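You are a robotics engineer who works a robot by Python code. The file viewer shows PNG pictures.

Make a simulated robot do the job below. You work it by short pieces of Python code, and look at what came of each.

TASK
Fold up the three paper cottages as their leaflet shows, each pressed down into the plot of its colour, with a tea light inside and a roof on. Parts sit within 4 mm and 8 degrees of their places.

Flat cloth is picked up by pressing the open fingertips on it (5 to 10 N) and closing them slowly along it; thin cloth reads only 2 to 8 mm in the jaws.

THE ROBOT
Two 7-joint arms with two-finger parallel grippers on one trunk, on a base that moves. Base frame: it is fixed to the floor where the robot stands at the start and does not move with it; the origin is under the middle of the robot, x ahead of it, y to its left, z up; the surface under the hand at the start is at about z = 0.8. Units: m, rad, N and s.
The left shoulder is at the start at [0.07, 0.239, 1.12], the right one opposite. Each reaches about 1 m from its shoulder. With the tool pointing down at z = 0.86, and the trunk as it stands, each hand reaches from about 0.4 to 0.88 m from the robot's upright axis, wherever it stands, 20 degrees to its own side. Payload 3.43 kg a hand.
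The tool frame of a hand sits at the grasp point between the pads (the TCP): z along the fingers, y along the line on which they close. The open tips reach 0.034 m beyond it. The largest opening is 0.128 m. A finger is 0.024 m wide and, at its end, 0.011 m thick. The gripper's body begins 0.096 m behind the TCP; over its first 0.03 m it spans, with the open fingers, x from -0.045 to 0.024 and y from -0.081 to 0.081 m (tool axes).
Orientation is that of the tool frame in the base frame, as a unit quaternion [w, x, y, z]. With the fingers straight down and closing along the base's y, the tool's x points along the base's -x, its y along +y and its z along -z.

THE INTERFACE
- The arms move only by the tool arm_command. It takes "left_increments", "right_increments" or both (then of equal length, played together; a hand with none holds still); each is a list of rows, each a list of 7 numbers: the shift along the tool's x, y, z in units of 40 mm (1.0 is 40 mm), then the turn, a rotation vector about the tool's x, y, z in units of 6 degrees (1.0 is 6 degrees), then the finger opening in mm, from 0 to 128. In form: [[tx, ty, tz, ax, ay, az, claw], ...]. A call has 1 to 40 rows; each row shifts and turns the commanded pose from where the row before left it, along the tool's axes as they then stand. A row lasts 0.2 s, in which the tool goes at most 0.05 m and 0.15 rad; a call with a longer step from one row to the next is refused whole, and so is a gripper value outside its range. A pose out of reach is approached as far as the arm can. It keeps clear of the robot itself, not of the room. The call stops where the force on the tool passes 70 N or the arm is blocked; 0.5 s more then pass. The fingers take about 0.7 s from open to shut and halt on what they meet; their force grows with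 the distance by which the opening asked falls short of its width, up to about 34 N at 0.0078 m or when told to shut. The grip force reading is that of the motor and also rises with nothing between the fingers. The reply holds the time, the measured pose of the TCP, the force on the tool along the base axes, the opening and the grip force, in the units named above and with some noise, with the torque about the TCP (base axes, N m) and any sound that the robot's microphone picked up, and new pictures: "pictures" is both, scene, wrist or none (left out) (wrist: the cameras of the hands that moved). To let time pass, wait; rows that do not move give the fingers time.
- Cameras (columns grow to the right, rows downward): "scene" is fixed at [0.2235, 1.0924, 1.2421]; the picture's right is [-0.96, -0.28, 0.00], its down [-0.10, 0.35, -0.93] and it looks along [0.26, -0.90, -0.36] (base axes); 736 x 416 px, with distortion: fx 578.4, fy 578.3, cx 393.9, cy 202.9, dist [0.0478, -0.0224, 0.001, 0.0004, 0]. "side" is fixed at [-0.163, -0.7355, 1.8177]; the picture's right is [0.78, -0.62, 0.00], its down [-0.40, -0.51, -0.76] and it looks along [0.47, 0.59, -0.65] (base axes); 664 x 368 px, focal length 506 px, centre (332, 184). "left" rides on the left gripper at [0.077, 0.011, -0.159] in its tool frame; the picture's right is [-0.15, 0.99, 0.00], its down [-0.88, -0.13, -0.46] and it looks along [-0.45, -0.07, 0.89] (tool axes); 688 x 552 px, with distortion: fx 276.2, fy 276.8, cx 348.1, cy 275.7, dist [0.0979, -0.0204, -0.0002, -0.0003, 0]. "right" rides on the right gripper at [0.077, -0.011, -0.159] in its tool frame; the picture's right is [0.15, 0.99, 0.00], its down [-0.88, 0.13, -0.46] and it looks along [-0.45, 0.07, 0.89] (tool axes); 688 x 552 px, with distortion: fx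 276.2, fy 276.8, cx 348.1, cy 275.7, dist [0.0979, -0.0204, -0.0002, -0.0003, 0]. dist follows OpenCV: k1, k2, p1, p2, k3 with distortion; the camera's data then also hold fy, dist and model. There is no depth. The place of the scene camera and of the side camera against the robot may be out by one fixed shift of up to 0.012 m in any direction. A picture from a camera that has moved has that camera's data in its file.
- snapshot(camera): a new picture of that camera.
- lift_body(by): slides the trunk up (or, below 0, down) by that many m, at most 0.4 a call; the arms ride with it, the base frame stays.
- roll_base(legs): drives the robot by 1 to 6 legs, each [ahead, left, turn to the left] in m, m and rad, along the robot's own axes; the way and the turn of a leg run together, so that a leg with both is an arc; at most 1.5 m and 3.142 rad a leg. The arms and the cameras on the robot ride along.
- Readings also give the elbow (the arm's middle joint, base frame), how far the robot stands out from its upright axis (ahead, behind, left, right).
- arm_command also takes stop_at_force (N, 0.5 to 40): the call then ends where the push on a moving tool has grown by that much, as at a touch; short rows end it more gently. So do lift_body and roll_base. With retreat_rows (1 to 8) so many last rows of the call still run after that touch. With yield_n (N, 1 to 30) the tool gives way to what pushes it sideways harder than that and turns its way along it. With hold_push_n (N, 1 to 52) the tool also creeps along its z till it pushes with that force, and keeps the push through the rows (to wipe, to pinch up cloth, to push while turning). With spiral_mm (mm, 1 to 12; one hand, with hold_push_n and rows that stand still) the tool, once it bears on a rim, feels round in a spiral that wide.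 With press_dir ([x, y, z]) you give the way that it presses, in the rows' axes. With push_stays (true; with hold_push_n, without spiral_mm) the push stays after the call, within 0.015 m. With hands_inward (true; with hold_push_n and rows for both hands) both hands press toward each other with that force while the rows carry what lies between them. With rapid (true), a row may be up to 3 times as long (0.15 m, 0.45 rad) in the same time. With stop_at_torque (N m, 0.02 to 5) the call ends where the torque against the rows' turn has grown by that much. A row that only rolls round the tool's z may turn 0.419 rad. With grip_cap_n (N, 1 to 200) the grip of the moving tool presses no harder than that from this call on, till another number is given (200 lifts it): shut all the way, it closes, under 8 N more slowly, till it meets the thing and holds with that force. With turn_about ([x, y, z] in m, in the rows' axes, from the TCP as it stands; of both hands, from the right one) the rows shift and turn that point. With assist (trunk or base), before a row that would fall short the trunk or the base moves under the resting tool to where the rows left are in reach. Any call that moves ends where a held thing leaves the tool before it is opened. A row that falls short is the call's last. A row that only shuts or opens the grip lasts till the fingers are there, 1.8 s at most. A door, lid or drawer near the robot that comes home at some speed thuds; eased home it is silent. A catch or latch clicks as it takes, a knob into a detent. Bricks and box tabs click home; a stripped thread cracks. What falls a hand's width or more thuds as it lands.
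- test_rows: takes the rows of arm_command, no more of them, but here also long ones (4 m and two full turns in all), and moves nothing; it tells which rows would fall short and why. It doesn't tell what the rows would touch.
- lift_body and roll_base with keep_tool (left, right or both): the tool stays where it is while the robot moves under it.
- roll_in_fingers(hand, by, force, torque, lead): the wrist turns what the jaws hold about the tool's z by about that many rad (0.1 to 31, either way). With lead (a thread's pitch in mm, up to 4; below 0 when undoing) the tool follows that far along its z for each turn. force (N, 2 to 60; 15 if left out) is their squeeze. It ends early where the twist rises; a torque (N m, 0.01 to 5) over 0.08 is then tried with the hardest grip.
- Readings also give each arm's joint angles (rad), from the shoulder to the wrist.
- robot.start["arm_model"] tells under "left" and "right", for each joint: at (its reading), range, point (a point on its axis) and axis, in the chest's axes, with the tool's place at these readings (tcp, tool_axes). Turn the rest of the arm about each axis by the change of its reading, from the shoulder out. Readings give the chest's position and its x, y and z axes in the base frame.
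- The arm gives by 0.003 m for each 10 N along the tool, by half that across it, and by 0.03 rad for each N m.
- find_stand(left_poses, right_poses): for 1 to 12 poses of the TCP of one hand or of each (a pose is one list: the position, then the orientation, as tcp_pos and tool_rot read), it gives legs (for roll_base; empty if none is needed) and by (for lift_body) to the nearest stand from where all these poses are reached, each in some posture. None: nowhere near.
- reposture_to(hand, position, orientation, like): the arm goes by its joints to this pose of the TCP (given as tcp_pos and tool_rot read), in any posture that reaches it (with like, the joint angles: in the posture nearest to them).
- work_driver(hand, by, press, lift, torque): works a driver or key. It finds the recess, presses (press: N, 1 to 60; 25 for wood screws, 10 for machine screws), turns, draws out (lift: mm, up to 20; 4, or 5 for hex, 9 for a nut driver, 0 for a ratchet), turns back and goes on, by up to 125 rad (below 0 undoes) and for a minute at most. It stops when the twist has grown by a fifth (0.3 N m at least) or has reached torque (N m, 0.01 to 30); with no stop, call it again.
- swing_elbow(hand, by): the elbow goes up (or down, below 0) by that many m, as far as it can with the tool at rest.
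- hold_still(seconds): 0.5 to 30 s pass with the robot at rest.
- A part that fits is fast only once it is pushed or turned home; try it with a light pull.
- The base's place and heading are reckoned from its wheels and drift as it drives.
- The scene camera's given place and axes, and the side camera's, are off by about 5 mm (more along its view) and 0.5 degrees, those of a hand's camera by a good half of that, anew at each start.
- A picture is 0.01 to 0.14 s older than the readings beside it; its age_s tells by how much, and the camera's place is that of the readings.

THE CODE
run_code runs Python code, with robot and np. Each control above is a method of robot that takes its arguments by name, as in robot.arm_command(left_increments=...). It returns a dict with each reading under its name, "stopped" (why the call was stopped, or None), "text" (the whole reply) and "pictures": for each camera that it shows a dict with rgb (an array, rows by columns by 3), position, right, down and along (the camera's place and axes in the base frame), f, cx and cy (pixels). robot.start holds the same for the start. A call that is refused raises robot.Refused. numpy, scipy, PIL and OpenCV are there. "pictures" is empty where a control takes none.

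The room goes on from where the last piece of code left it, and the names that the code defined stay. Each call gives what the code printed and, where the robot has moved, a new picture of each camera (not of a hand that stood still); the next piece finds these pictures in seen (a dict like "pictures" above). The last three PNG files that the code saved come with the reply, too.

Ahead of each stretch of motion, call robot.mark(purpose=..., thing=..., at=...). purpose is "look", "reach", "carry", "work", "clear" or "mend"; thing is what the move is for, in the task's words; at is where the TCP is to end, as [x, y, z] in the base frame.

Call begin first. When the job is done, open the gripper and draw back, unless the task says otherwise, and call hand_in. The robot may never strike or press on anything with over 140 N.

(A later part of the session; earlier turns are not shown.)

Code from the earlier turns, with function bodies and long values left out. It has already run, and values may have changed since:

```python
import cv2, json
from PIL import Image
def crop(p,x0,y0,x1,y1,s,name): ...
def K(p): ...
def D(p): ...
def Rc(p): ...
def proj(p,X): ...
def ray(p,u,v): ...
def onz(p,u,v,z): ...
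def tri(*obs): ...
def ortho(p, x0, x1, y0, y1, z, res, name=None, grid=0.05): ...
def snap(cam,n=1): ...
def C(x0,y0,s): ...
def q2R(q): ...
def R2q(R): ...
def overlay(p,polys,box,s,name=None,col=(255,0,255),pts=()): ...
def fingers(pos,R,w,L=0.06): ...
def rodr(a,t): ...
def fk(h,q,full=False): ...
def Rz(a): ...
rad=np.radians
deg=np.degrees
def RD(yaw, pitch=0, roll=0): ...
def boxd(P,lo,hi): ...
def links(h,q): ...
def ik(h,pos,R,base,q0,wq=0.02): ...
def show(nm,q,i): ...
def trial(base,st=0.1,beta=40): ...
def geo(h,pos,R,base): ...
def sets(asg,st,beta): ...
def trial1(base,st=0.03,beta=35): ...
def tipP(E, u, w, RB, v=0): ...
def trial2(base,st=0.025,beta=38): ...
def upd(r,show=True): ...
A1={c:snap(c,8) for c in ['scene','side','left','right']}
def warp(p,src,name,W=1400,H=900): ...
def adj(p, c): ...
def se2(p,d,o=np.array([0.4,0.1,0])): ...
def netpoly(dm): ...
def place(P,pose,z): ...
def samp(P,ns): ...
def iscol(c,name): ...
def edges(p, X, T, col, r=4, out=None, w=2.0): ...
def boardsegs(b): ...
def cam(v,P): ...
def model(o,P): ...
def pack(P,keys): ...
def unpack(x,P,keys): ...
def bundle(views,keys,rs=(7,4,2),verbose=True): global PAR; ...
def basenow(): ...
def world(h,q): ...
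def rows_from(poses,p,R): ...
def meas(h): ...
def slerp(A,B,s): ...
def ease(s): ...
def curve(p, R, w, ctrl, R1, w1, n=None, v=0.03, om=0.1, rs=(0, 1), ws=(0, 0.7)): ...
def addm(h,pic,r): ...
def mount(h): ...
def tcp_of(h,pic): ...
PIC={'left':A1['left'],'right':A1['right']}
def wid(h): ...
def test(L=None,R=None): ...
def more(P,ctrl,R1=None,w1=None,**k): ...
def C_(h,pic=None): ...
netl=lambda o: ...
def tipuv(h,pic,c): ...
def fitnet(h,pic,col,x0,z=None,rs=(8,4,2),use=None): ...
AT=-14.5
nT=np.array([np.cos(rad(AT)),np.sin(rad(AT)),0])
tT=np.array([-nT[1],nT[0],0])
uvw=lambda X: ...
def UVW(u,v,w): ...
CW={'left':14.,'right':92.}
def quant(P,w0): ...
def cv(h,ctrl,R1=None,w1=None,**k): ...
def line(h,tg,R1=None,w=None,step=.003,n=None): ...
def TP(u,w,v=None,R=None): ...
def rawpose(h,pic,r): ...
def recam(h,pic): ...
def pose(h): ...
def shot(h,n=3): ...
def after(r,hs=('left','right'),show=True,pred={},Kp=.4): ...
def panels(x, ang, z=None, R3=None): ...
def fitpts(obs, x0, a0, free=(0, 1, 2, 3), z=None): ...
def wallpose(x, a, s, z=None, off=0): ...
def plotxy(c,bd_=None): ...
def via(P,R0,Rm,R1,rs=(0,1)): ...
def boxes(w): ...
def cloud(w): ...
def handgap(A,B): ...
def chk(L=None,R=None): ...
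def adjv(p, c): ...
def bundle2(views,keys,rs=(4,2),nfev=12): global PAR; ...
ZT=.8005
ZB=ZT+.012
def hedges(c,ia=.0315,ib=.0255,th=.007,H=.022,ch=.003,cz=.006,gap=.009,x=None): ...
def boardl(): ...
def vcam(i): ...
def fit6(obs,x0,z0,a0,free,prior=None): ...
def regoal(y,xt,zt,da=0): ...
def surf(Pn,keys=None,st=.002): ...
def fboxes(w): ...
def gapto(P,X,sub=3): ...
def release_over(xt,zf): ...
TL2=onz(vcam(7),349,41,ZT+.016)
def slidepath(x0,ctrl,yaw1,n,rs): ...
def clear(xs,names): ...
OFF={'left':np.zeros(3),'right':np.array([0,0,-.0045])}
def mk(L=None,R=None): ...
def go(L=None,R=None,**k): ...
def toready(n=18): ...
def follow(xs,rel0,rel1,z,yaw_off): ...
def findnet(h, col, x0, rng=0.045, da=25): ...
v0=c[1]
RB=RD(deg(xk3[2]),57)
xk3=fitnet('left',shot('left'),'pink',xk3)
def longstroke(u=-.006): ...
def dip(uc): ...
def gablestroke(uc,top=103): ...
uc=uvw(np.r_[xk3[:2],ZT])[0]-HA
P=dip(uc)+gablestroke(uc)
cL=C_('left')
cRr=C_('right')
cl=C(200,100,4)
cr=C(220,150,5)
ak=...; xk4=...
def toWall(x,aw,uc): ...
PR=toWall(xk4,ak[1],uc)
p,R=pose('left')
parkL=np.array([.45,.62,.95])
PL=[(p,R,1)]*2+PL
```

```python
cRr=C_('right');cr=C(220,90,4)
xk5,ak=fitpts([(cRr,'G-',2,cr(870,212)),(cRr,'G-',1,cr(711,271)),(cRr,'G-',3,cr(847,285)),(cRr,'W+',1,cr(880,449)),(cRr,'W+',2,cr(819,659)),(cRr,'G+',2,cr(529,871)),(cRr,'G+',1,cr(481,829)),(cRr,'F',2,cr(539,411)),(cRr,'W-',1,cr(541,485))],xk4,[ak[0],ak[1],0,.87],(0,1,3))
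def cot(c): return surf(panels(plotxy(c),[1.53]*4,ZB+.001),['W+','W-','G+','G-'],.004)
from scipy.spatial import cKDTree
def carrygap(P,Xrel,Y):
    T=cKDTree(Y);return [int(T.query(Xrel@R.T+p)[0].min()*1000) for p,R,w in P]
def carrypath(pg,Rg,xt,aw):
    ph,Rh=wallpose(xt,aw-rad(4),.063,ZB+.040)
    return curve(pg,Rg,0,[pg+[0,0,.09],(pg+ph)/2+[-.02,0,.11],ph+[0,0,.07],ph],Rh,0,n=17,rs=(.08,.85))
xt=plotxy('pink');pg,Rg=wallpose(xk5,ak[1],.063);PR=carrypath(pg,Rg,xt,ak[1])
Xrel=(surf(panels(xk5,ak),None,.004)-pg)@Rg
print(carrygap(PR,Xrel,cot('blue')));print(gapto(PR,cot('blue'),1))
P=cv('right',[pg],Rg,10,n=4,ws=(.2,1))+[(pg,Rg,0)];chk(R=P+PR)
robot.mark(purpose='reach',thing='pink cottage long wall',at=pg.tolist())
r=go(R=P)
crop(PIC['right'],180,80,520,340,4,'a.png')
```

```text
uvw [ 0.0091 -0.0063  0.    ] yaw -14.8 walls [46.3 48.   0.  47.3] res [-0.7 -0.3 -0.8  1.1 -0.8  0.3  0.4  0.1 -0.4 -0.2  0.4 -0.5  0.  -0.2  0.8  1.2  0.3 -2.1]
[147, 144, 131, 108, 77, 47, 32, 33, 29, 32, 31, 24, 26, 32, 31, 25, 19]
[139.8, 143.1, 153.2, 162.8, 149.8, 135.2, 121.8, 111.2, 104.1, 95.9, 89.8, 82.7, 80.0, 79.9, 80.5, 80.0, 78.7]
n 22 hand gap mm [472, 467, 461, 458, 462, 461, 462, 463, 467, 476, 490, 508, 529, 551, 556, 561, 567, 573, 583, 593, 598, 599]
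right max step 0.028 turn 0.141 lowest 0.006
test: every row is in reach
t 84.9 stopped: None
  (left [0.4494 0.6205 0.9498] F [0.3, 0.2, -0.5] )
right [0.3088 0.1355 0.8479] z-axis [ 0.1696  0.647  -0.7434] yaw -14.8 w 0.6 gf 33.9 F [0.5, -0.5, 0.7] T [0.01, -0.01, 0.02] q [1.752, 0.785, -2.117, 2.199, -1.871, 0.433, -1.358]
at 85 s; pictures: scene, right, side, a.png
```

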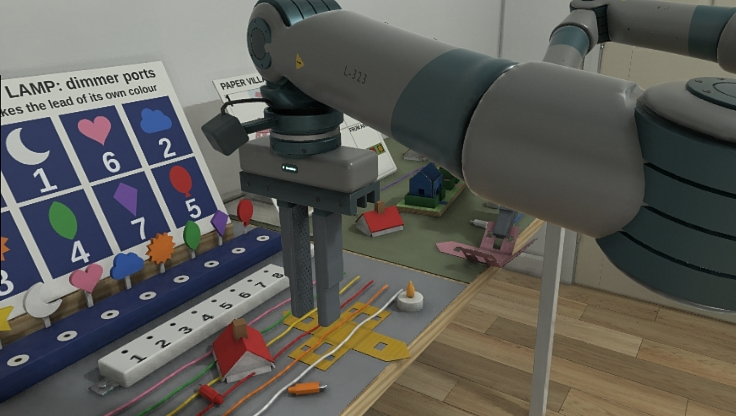

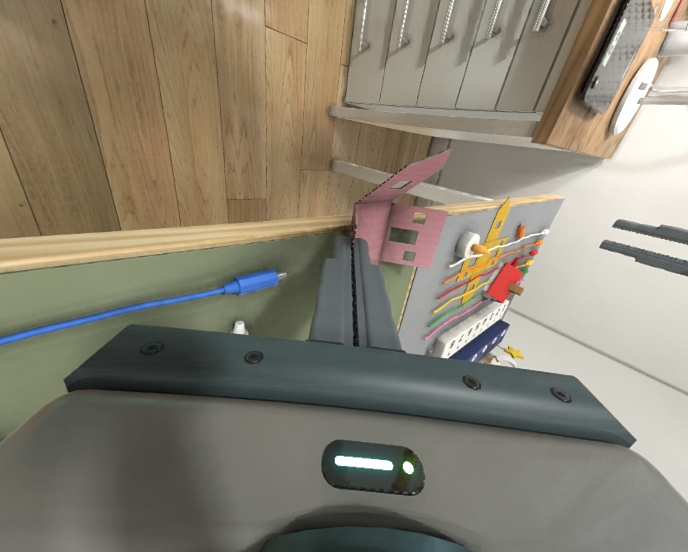

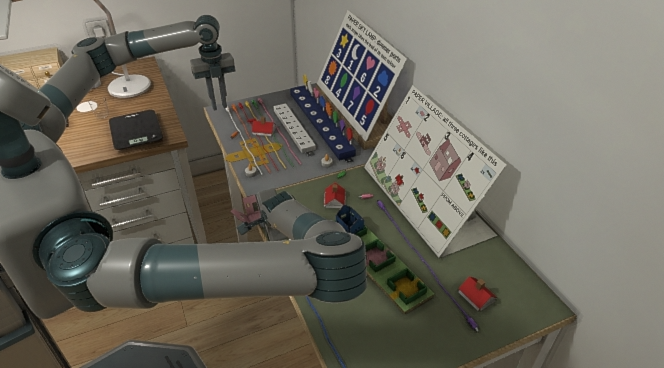

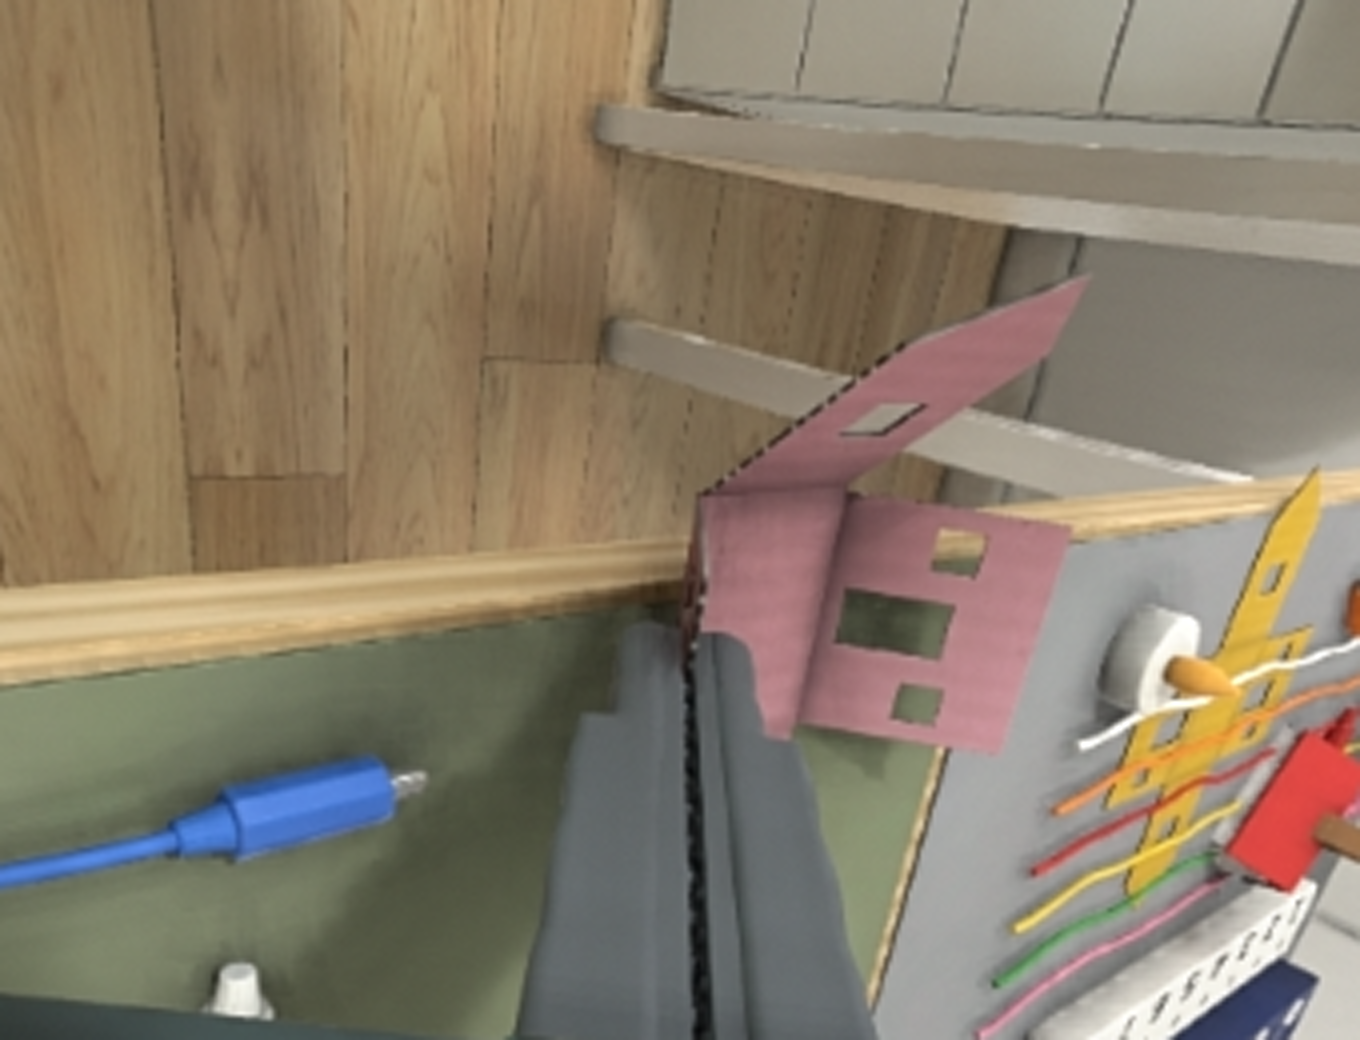

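```python
robot.mark(purpose='carry',thing='pink cottage',at=PR[-1][0].tolist())
r=go(R=PR)
B3=dict(right=shot('right',4),scene=snap('scene',4),side=snap('side',4))
crop(B3['right'],220,90,500,350,4,'a.png');crop(B3['side'],310,190,440,320,7,'b.png')
overlay(C_('right'),list(panels(xt,ak,ZB+.04).values())+hedges('pink',.031,.025,.006,.02)[2:]+boardl(),(220,90,500,350),4,'c.png')
```

```text
t 88.9 stopped: None
  (left [0.4493 0.6204 0.9498] F [-1.1, 0.2, 1.0] )
right [ 0.4074 -0.1208  0.8958] z-axis [ 0.7175 -0.0549 -0.6944] yaw -94.6 w 0.6 gf 33.6 F [-0.4, 0.9, -0.3] T [0.0, -0.01, 0.02] q [1.71, 1.105, -1.941, 2.292, -2.52, 1.196, -0.04]
at 89 s; pictures: scene, right, side, a.png, b.png, c.png
```

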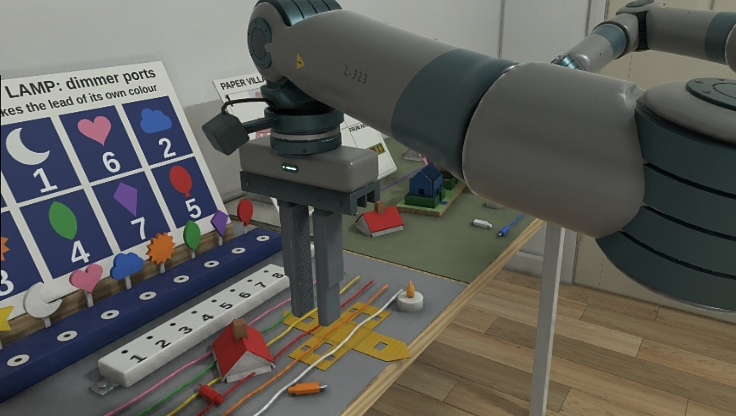

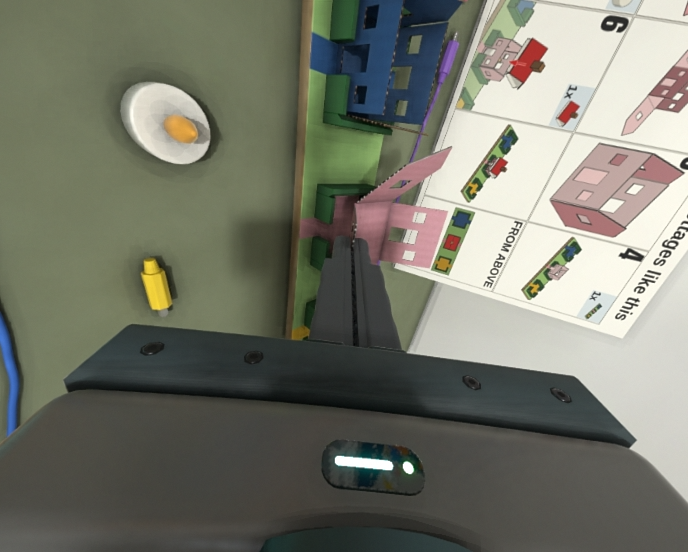

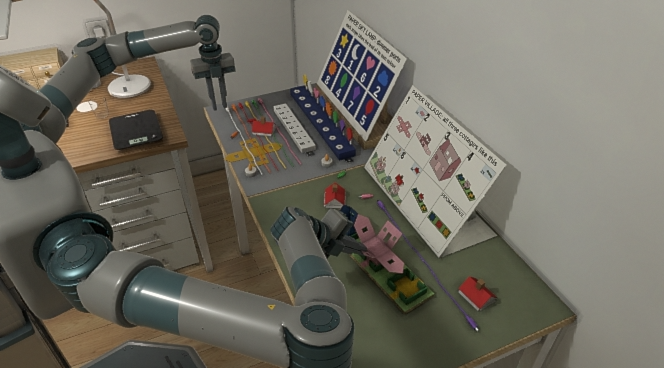

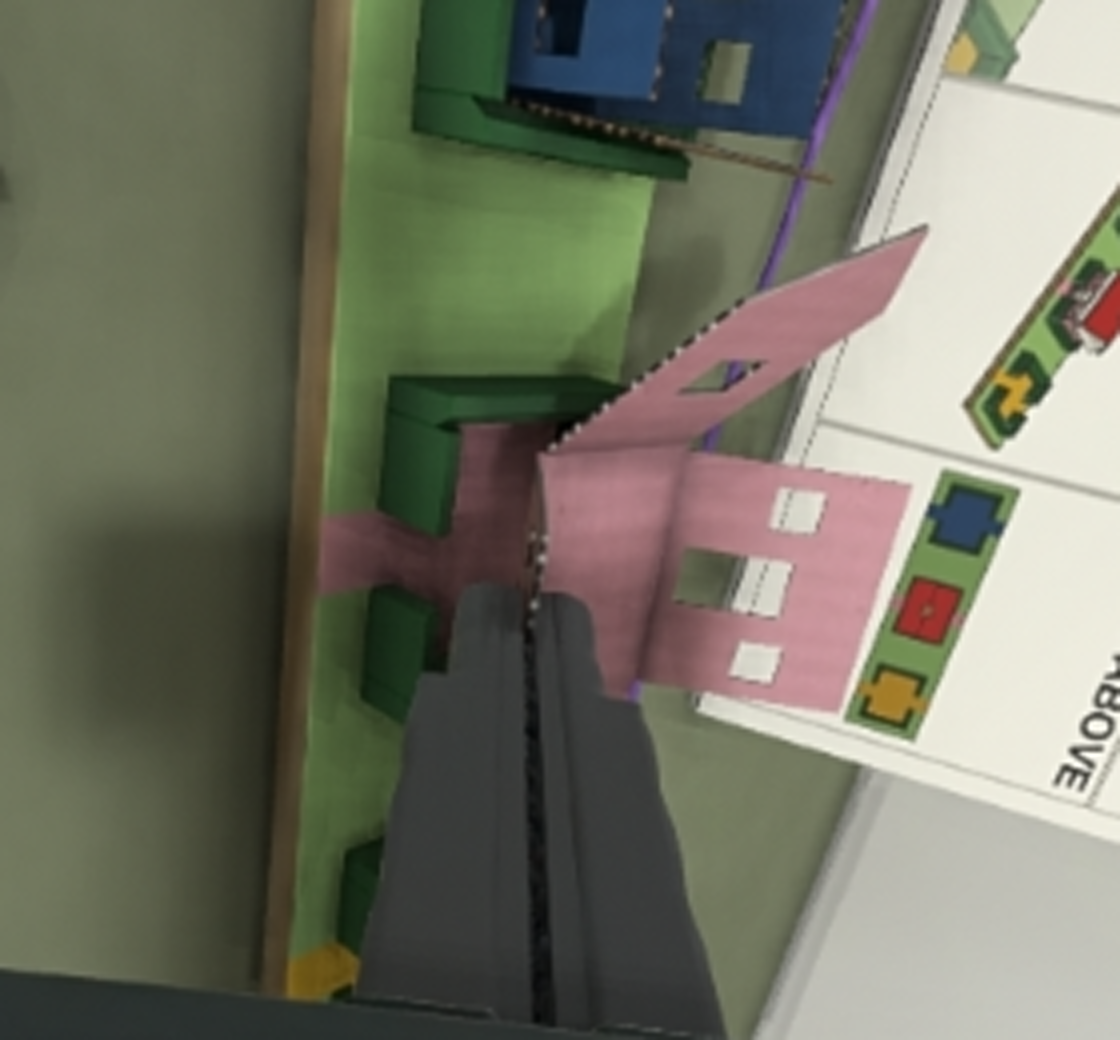

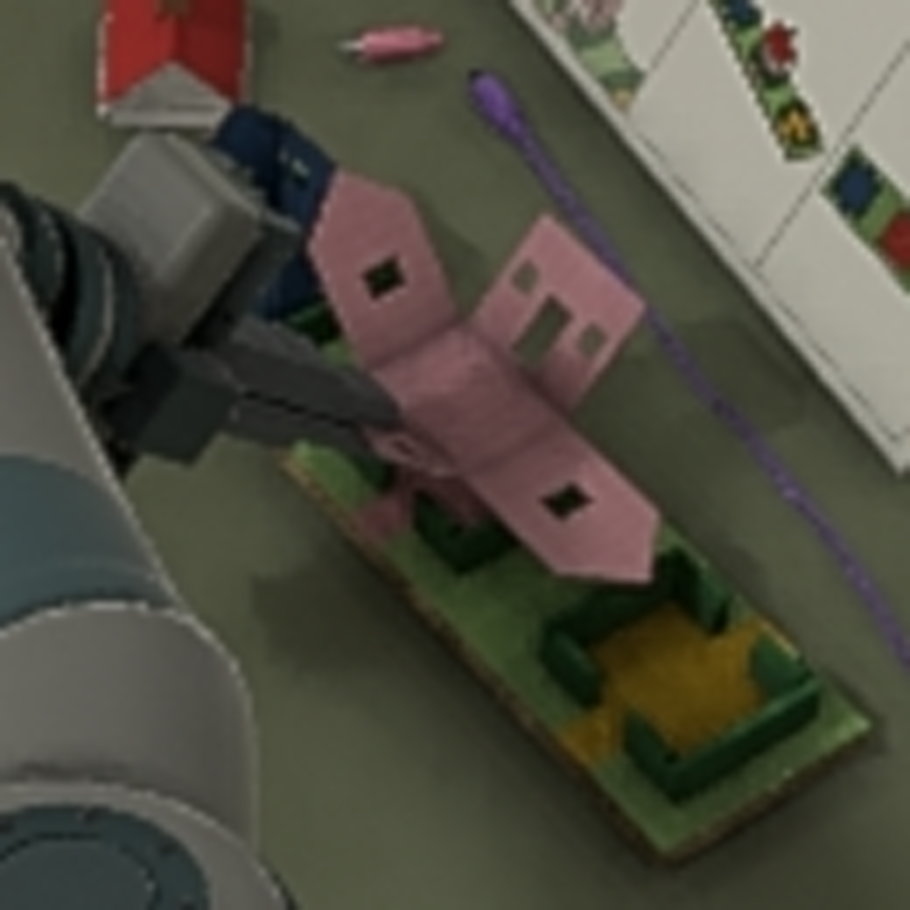

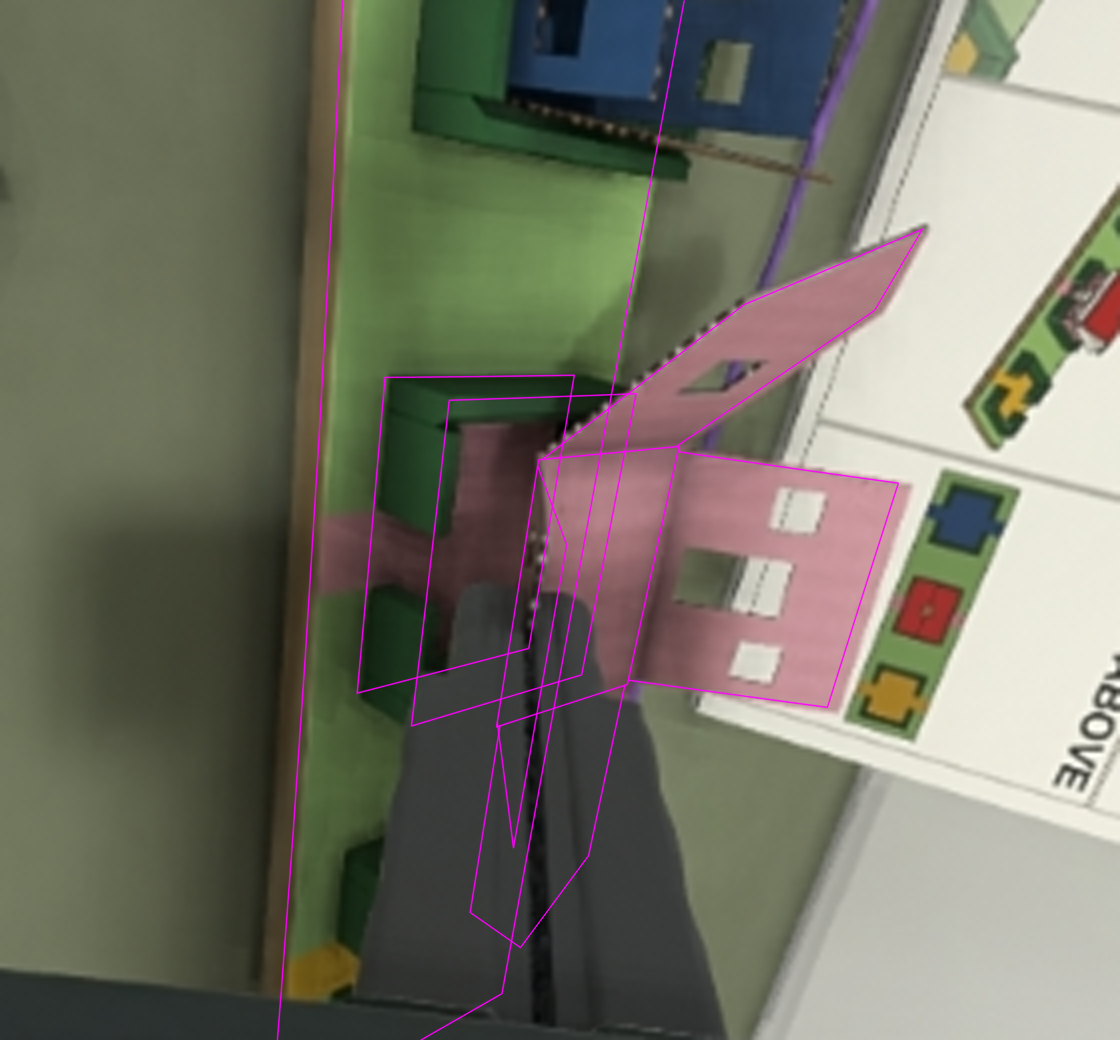

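```python
cRr=C_('right');cD=C_('side',B3['side']);cr=C(220,90,4);cd=C(310,190,7)
obs=[(cRr,'G-',2,cr(929,224)),(cRr,'G-',1,cr(747,298)),(cRr,'G-',3,cr(883,309)),(cRr,'W+',1,cr(912,486)),(cRr,'W+',2,cr(838,713)),(cRr,'F',2,cr(540,454)),(cD,'G+',2,cd(651,583)),(cD,'G+',1,cd(555,575)),(cD,'G+',3,cd(660,515)),(cD,'W+',1,cd(546,212)),(cD,'W+',2,cd(648,305)),(cD,'G-',2,cd(338,168))]
y,a,Pn=fit6(obs,xt,ZB+.04,ak,(0,3),prior=lambda y,a:np.r_[(y[3]-ZB-.04)*700,y[4:6]*30]);print(xt)
y2=y.copy();y2[:2]=(y[:2]+xt[:2]+[.0003,.0003])/2
p1,R1=regoal(y2,xt,ZB+.020,rad(3))
robot.mark(purpose='carry',thing='pink cottage',at=p1.tolist())
r=go(R=cv('right',[p1+[0,0,.01],p1],R1,0,n=5))
P=release_over(xt,ZB+.0195)
print(gapto(P,surf(panels(xt,ak,ZB+.0195))));print(gapto(P,cot('blue'),1));chk(R=P)
robot.mark(purpose='reach',thing='pink cottage floor',at=P[-1][0].tolist())
r=go(R=P)
crop(shot('right'),220,110,500,350,4,'a.png')
overlay(C_('right'),list(panels(xt,ak,ZB+.02).values())+hedges('pink',.031,.025,.006,.02)[2:3]+boardl(),(220,110,500,350),4,'c.png')
```

```text
xy [ 0.477  -0.1253] yaw -94.8 z-ZB 0.0410 roll 1.4 pitch -0.0 walls [50.2 48.   0.  47.8] res [-0.   0.1 -0.1  0.2 -0.1 -0.4 -0.1 -0.2 -0.2  0.2  0.3 -0.2 -0.3  0.1  0.5 -0.1  0.   0.1 -0.   0.1 -0.2  0.3  0.4  0.3  0.7  0.7 -0. ]
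[ 0.4768 -0.1264 -1.6503]
t 90.4 stopped: None
  (left [0.4492 0.6204 0.9498] F [-0.8, 0.9, 0.2] )
right [ 0.409  -0.1214  0.877 ] z-axis [ 0.6813 -0.0517 -0.7302] yaw -94.3 w 0.6 gf 34.3 F [0.3, -0.9, 2.3] T [-0.06, -0.08, -0.02] q [1.688, 1.086, -1.944, 2.257, -2.487, 1.18, -0.059]
[4.6, 4.6, 4.6, 5.3, 14.3, 21.5, 27.3, 31.1, 34.4, 38.6, 41.3, 37.7, 31.2, 22.5, 15.0]
[76.6, 77.6, 80.9, 86.1, 89.0, 92.3, 93.3, 90.9, 86.0, 80.3, 76.4, 75.4, 75.1, 75.0, 75.0]
n 15 hand gap mm [600, 600, 601, 602, 601, 597, 593, 589, 586, 585, 585, 584, 584, 584, 585]
right max step 0.019 turn 0.113 lowest 0.034
test: every row is in reach
t 94.3 stopped: None
  (left [0.4492 0.6205 0.9498] F [1.0, -0.8, -0.1] )
right [ 0.4765 -0.1265  0.8809] z-axis [-0.0006  0.0003 -1.    ] yaw -94.4 w 0.0 gf 26.4 F [-0.3, 0.4, -0.9] T [-0.02, 0.0, -0.01] q [1.751, 0.766, -1.887, 1.459, -1.421, 1.396, -0.833]
at 94 s; pictures: scene, right, side, a.png, c.png
```

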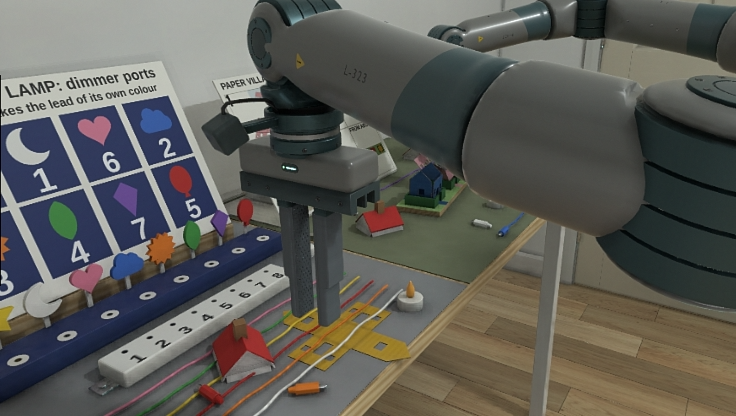

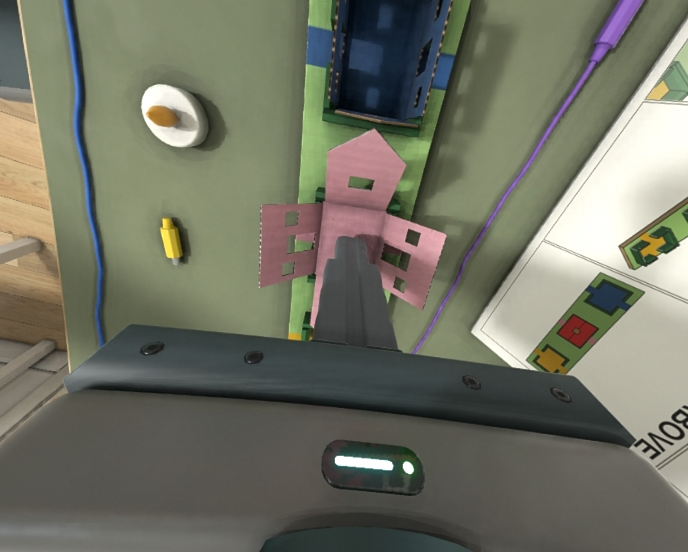

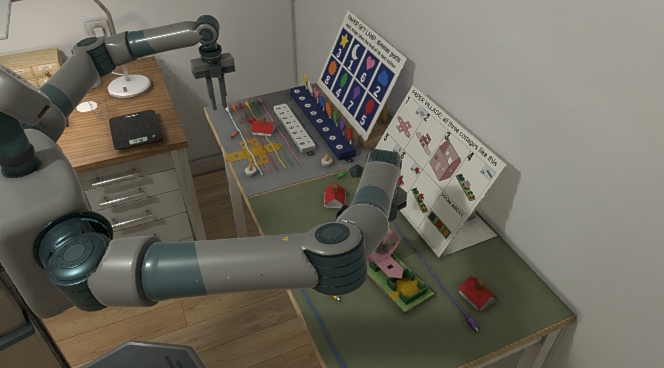

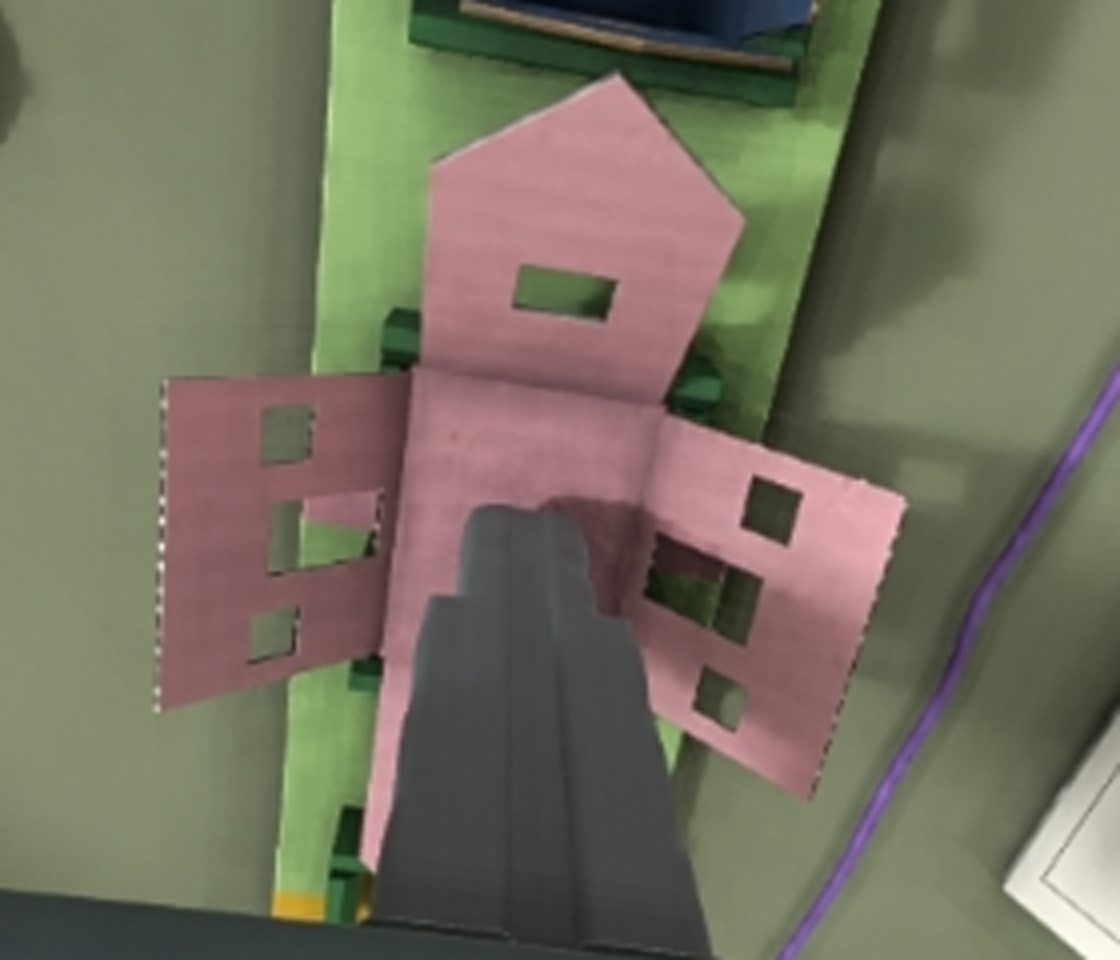

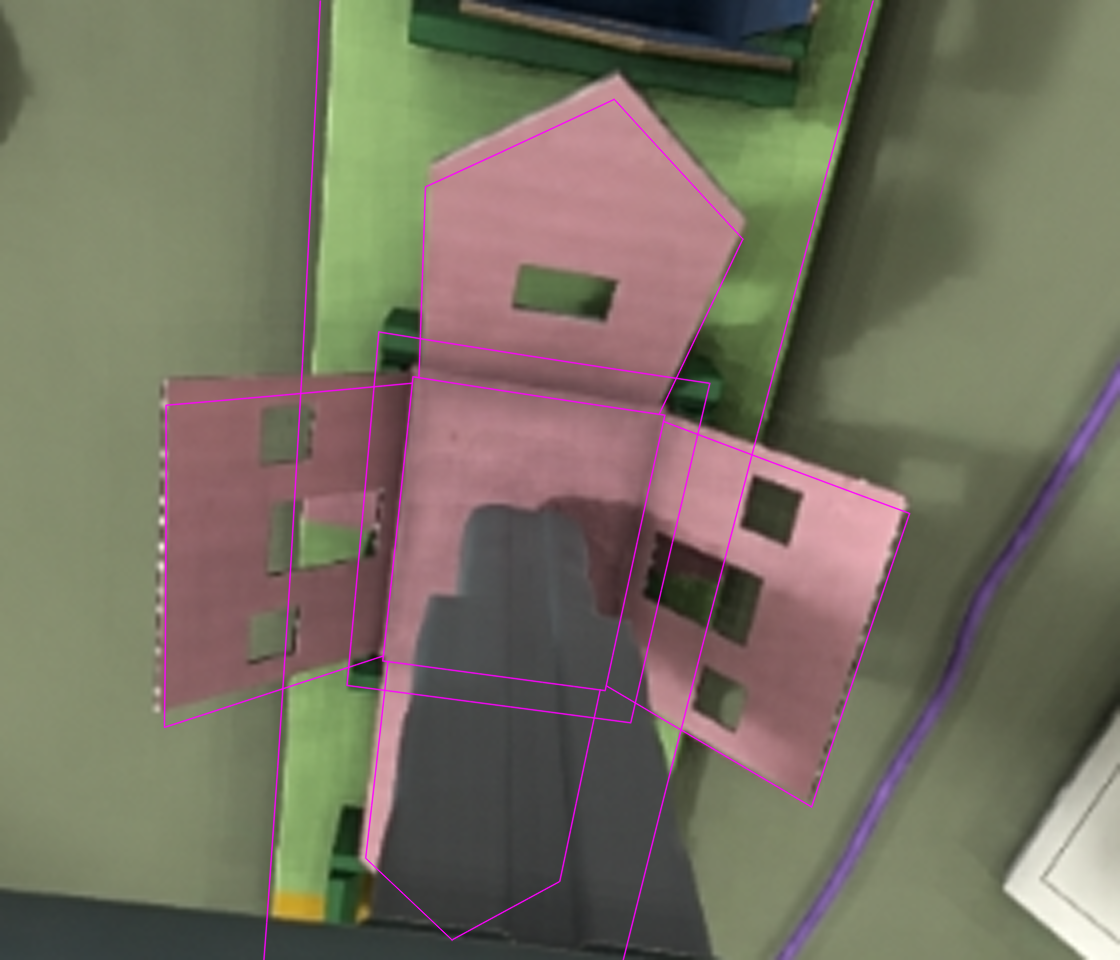

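```python
def presshome(xt,col,dx=(0,0)):
    tg=np.array([xt[0]+dx[0],xt[1]+dx[1],ZB+.035-.005])
    robot.mark(purpose='work',thing='press the %s cottage down into its plot'%col,at=[xt[0],xt[1],ZB+.035])
    r=go(R=line('right',tg,RD(deg(xt[2])),0,.004),stop_at_force=16)
    if not r['stopped']: OFF['right']=np.array([0,0,tg[2]-pose('right')[0][2]])
presshome(xt,'pink',(.0007,0))
crop(shot('right'),240,110,470,350,5,'a.png')
```

```text
(right off its aim by [-0.0003 -0.0011  0.0052] )
t 96.8 stopped: None
  (left [0.449  0.6206 0.9499] F [0.3, 1.0, 0.7] )
right [ 0.4772 -0.1275  0.8477] z-axis [ 0.0007 -0.0017 -1.    ] yaw -94.4 w 0.0 gf 26.2 F [1.1, -2.8, 10.4] T [-0.09, 0.02, -0.01] q [1.716, 0.754, -1.92, 1.443, -1.435, 1.335, -0.836]
at 97 s; pictures: scene, right, side, a.png
```

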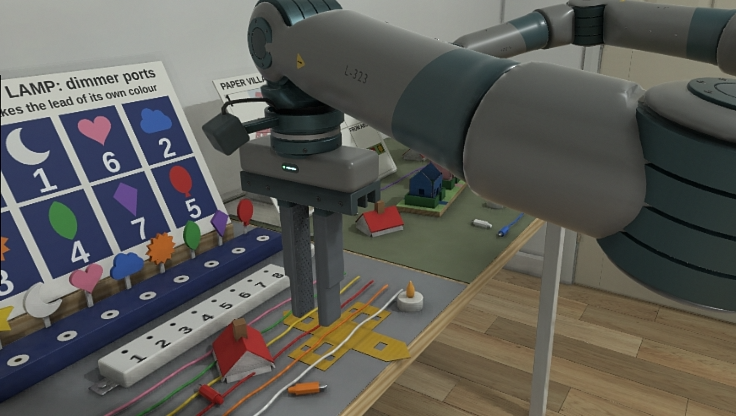

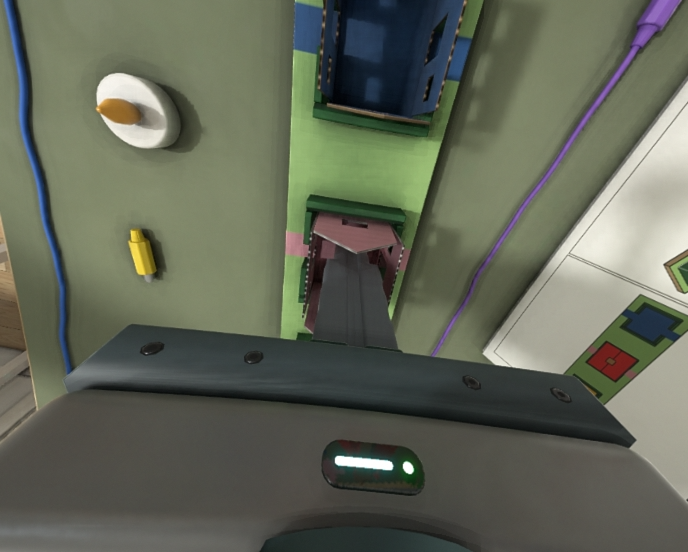

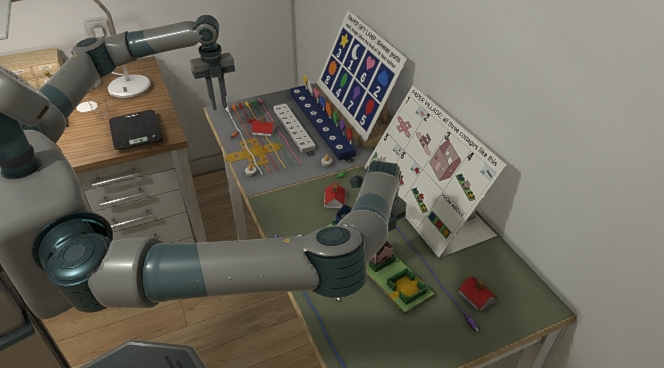

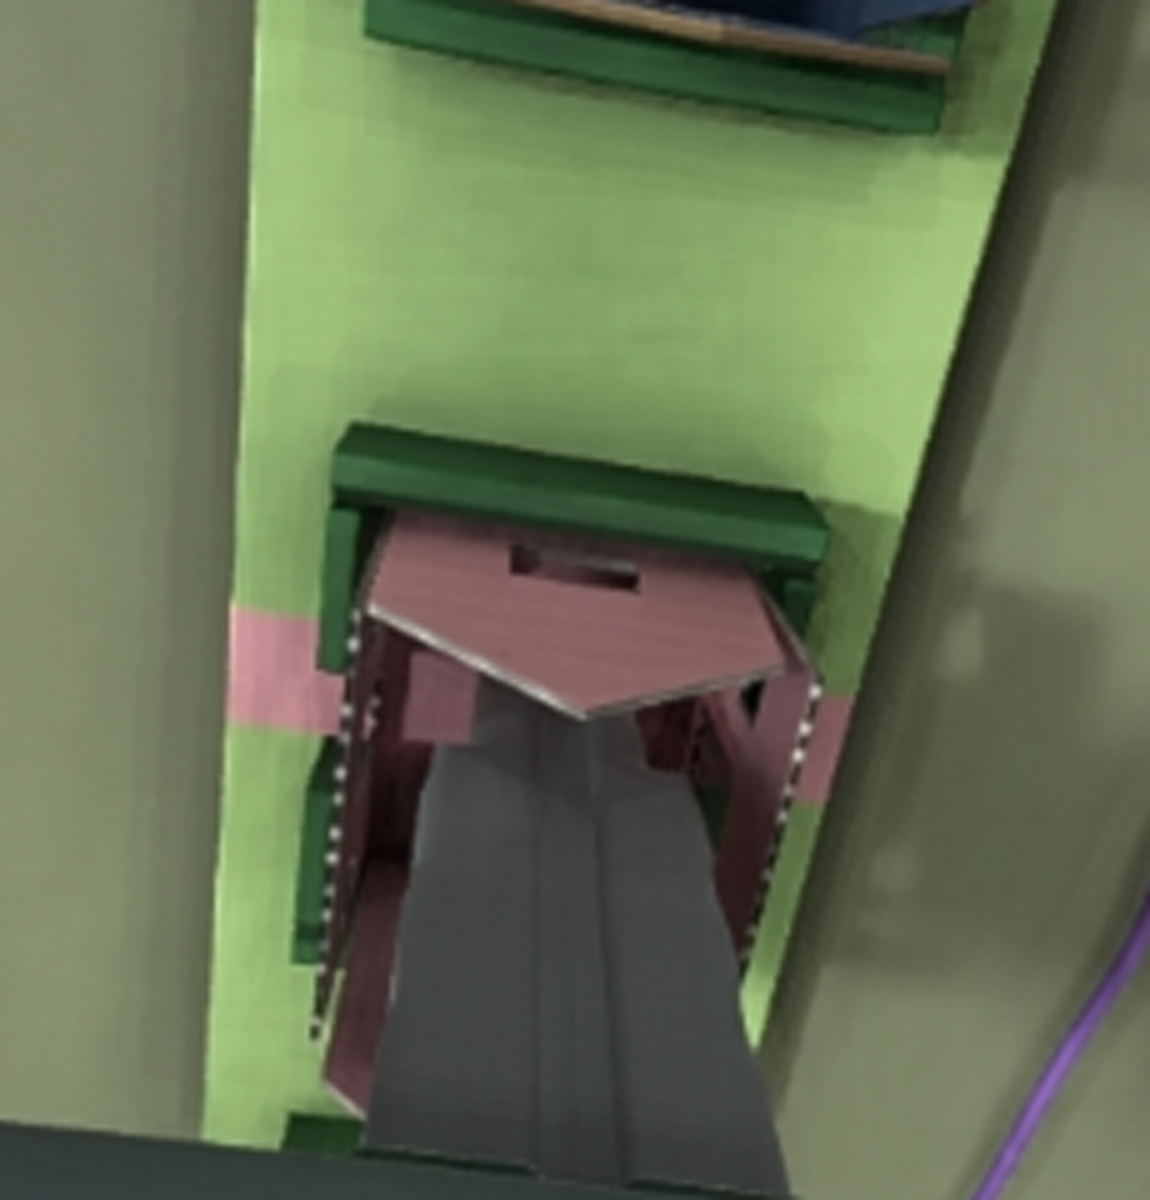

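```python
def tealight(c,z0=None,r=.019,h=.016,fh=.040,fr=.0055):
    z0=ZT if z0 is None else z0;t=np.linspace(0,2*np.pi,25)
    ring=lambda r,z:np.c_[c[0]+r*np.cos(t),c[1]+r*np.sin(t),np.full(25,z0+z)]
    return [ring(r,0),ring(r,h),ring(fr,.025),np.array([[c[0],c[1],z0+h],[c[0],c[1],z0+fh]])]
def tiles(items,name,s=9,hw=26,cols=4):
    ims=[]
    for p,X,polys in items:
        u,v=np.round(proj(p,np.array(X,float))).astype(int);H,W=p['rgb'].shape[:2];u=int(np.clip(u,hw,W-hw));v=int(np.clip(v,hw,H-hw))
        im=overlay(p,polys,(u-hw,v-hw,u+hw,v+hw),s);cv2.putText(im,'%d,%d'%(u-hw,v-hw),(3,14),0,.5,(255,255,0),1);ims.append(im)
    while len(ims)%cols: ims.append(ims[0]*0)
    Image.fromarray(np.vstack([np.hstack(ims[i:i+cols]) for i in range(0,len(ims),cols)])).save(name)
cS1=C_('scene',A1['scene'])
TL1=onz(vcam(0),323,111,ZT+.016);TL3=onz(vcam(10),372,64,ZT+.016);print(TL1,TL2,TL3)
it=[(p,TL2+[0,0,.004],tealight(TL2)) for p in (vcam(7),vcam(1),vcam(10),vcam(11),cS1,vcam(2))]
tiles(it,'a.png',8,30,3)
it=[(p,TL1+[0,0,.004],tealight(TL1)) for p in (vcam(0),C_('right'),C_('right',B3['right']))]+[(p,TL3+[0,0,.004],tealight(TL3)) for p in (vcam(7),vcam(10),cS1)]
tiles(it,'b.png',5,50,3)
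```

```text
[ 0.349  -0.0499  0.8165] [0.4121 0.3873 0.8165] [0.6308 0.2758 0.8165]
at 97 s; pictures: a.png, b.png
```

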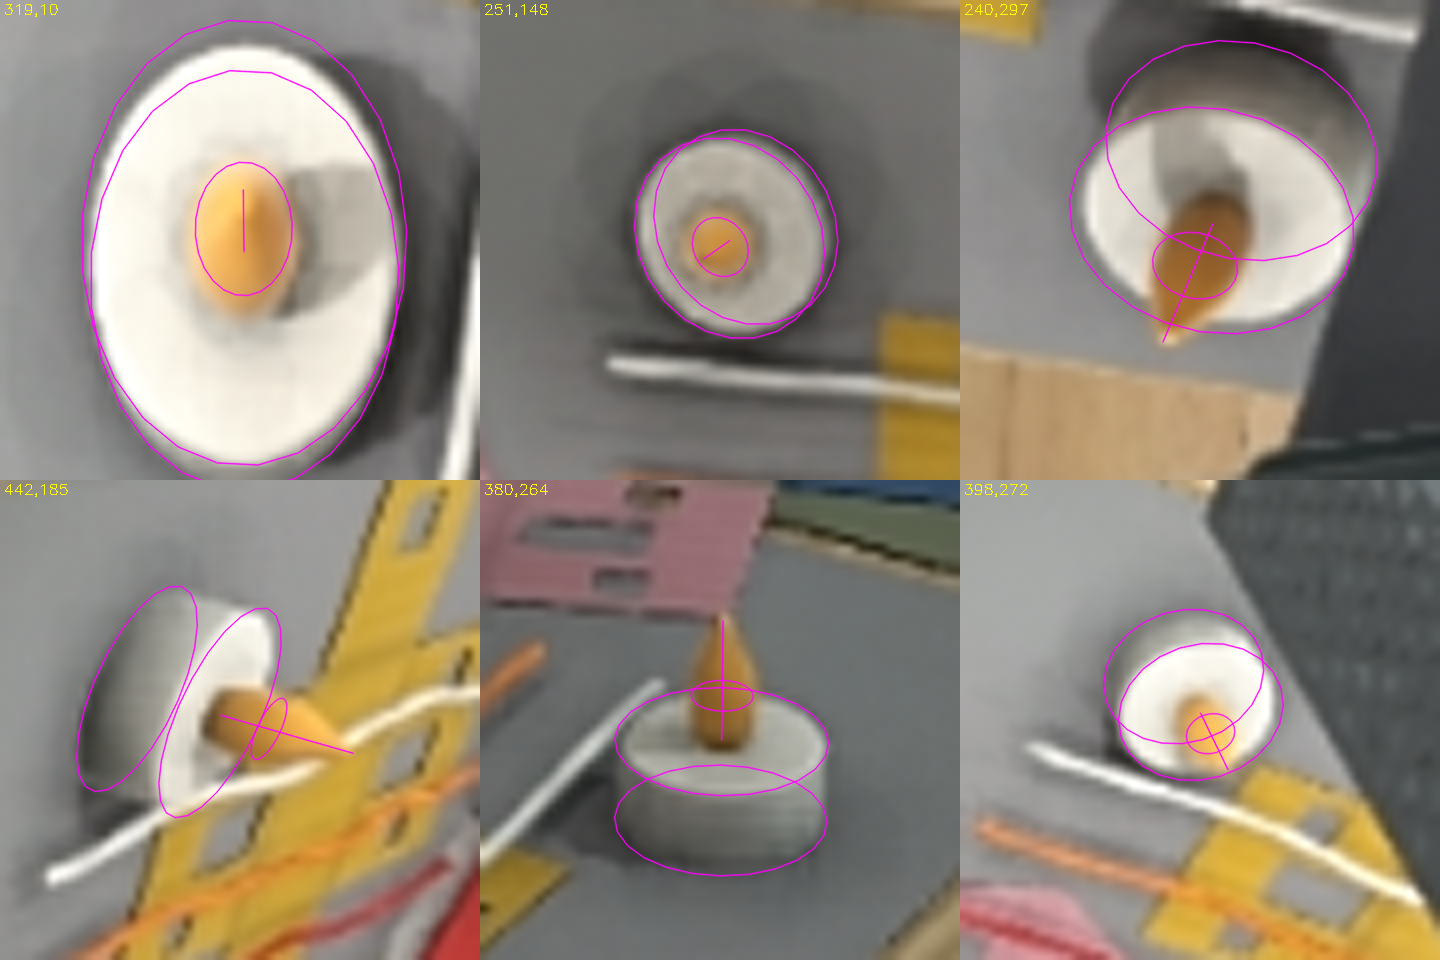

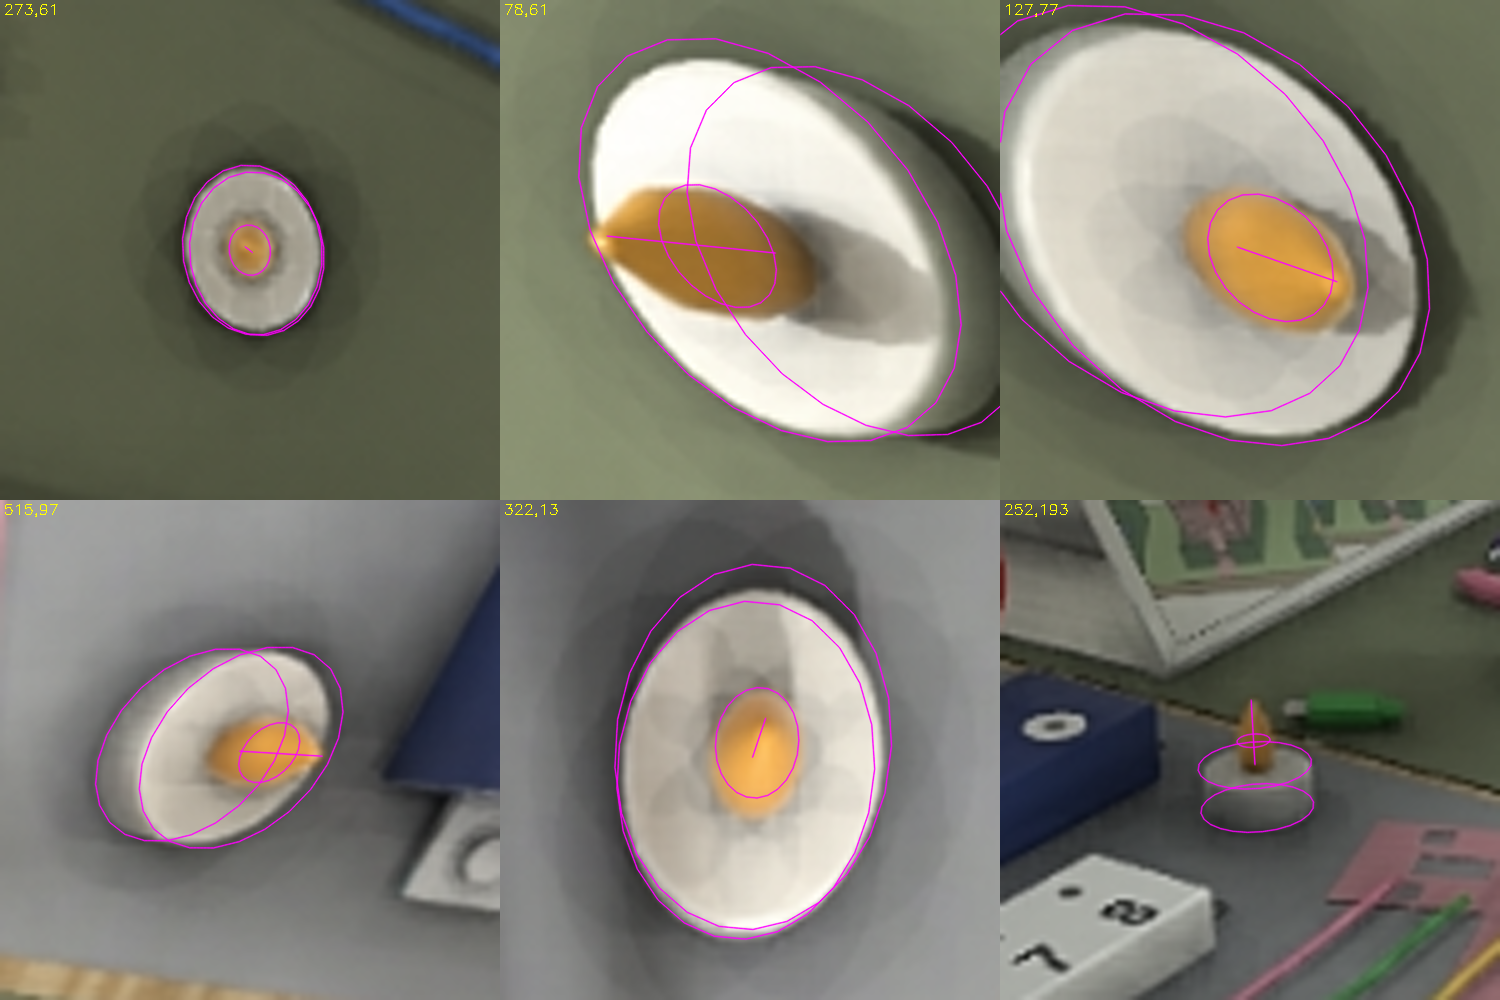

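```python
RV=RD(deg(xt[2]))
def rise(h,w=None,hs=(.012,.035,.062,.088)):
    p,R=pose(h);w=CW[h] if w is None else w
    return [(p+[0,0,z],R,w) for z in hs]
tg=np.array([TL2[0],TL2[1],ZT+.0185+.034]);p,R=pose('right')
PR=more(rise('right'),[p+[-.01,.02,.14],tg+[0,-.06,.15],tg+[0,0,.10],tg+[0,0,.012]],RV,28,n=17,ws=(.3,.5))
PR+=[(tg+[0,0,.004],RV,28),(tg,RV,28)]
print(gapto(PR,np.r_[cot('blue'),cot('pink')],2));chk(R=PR)
robot.mark(purpose='reach',thing='tea light',at=tg.tolist())
r=go(R=PR)
overlay(C_('right',shot('right')),tealight(TL2,r=.018,fr=.006)+fingers(*pose('right'),.028,.03),(270,180,430,320),7,'a.png')
```

```text
[7.1, 13.4, 14.5, 20.0, 26.6, 30.2, 38.0, 45.2, 52.7, 58.6, 67.3, 93.1, 129.1, 169.1, 209.8, 248.6, 283.7, 312.8, 325.6, 327.7, 324.6, 322.8, 322.0]
n 23 hand gap mm [587, 586, 585, 585, 574, 554, 527, 494, 458, 418, 375, 331, 287, 243, 201, 163, 129, 103, 87, 87, 86, 86, 86]
right max step 0.045 turn 0.000 lowest 0.018
test: every row is in reach
  (right off its aim by [0.0019 0.0035 0.0019] )
t 101.9 stopped: None
  (left [0.4489 0.621  0.9501] F [-0.3, -0.9, -0.4] )
right [0.414  0.3908 0.8549] z-axis [-0.0033  0.0049 -1.    ] yaw -94.7 w 27.8 gf 0.1 F [-0.4, -0.2, 0.9] T [-0.01, 0.0, -0.03] q [1.679, -0.197, -1.848, 1.086, -1.333, 1.353, -0.244]
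at 102 s; pictures: scene, right, side, a.png
```

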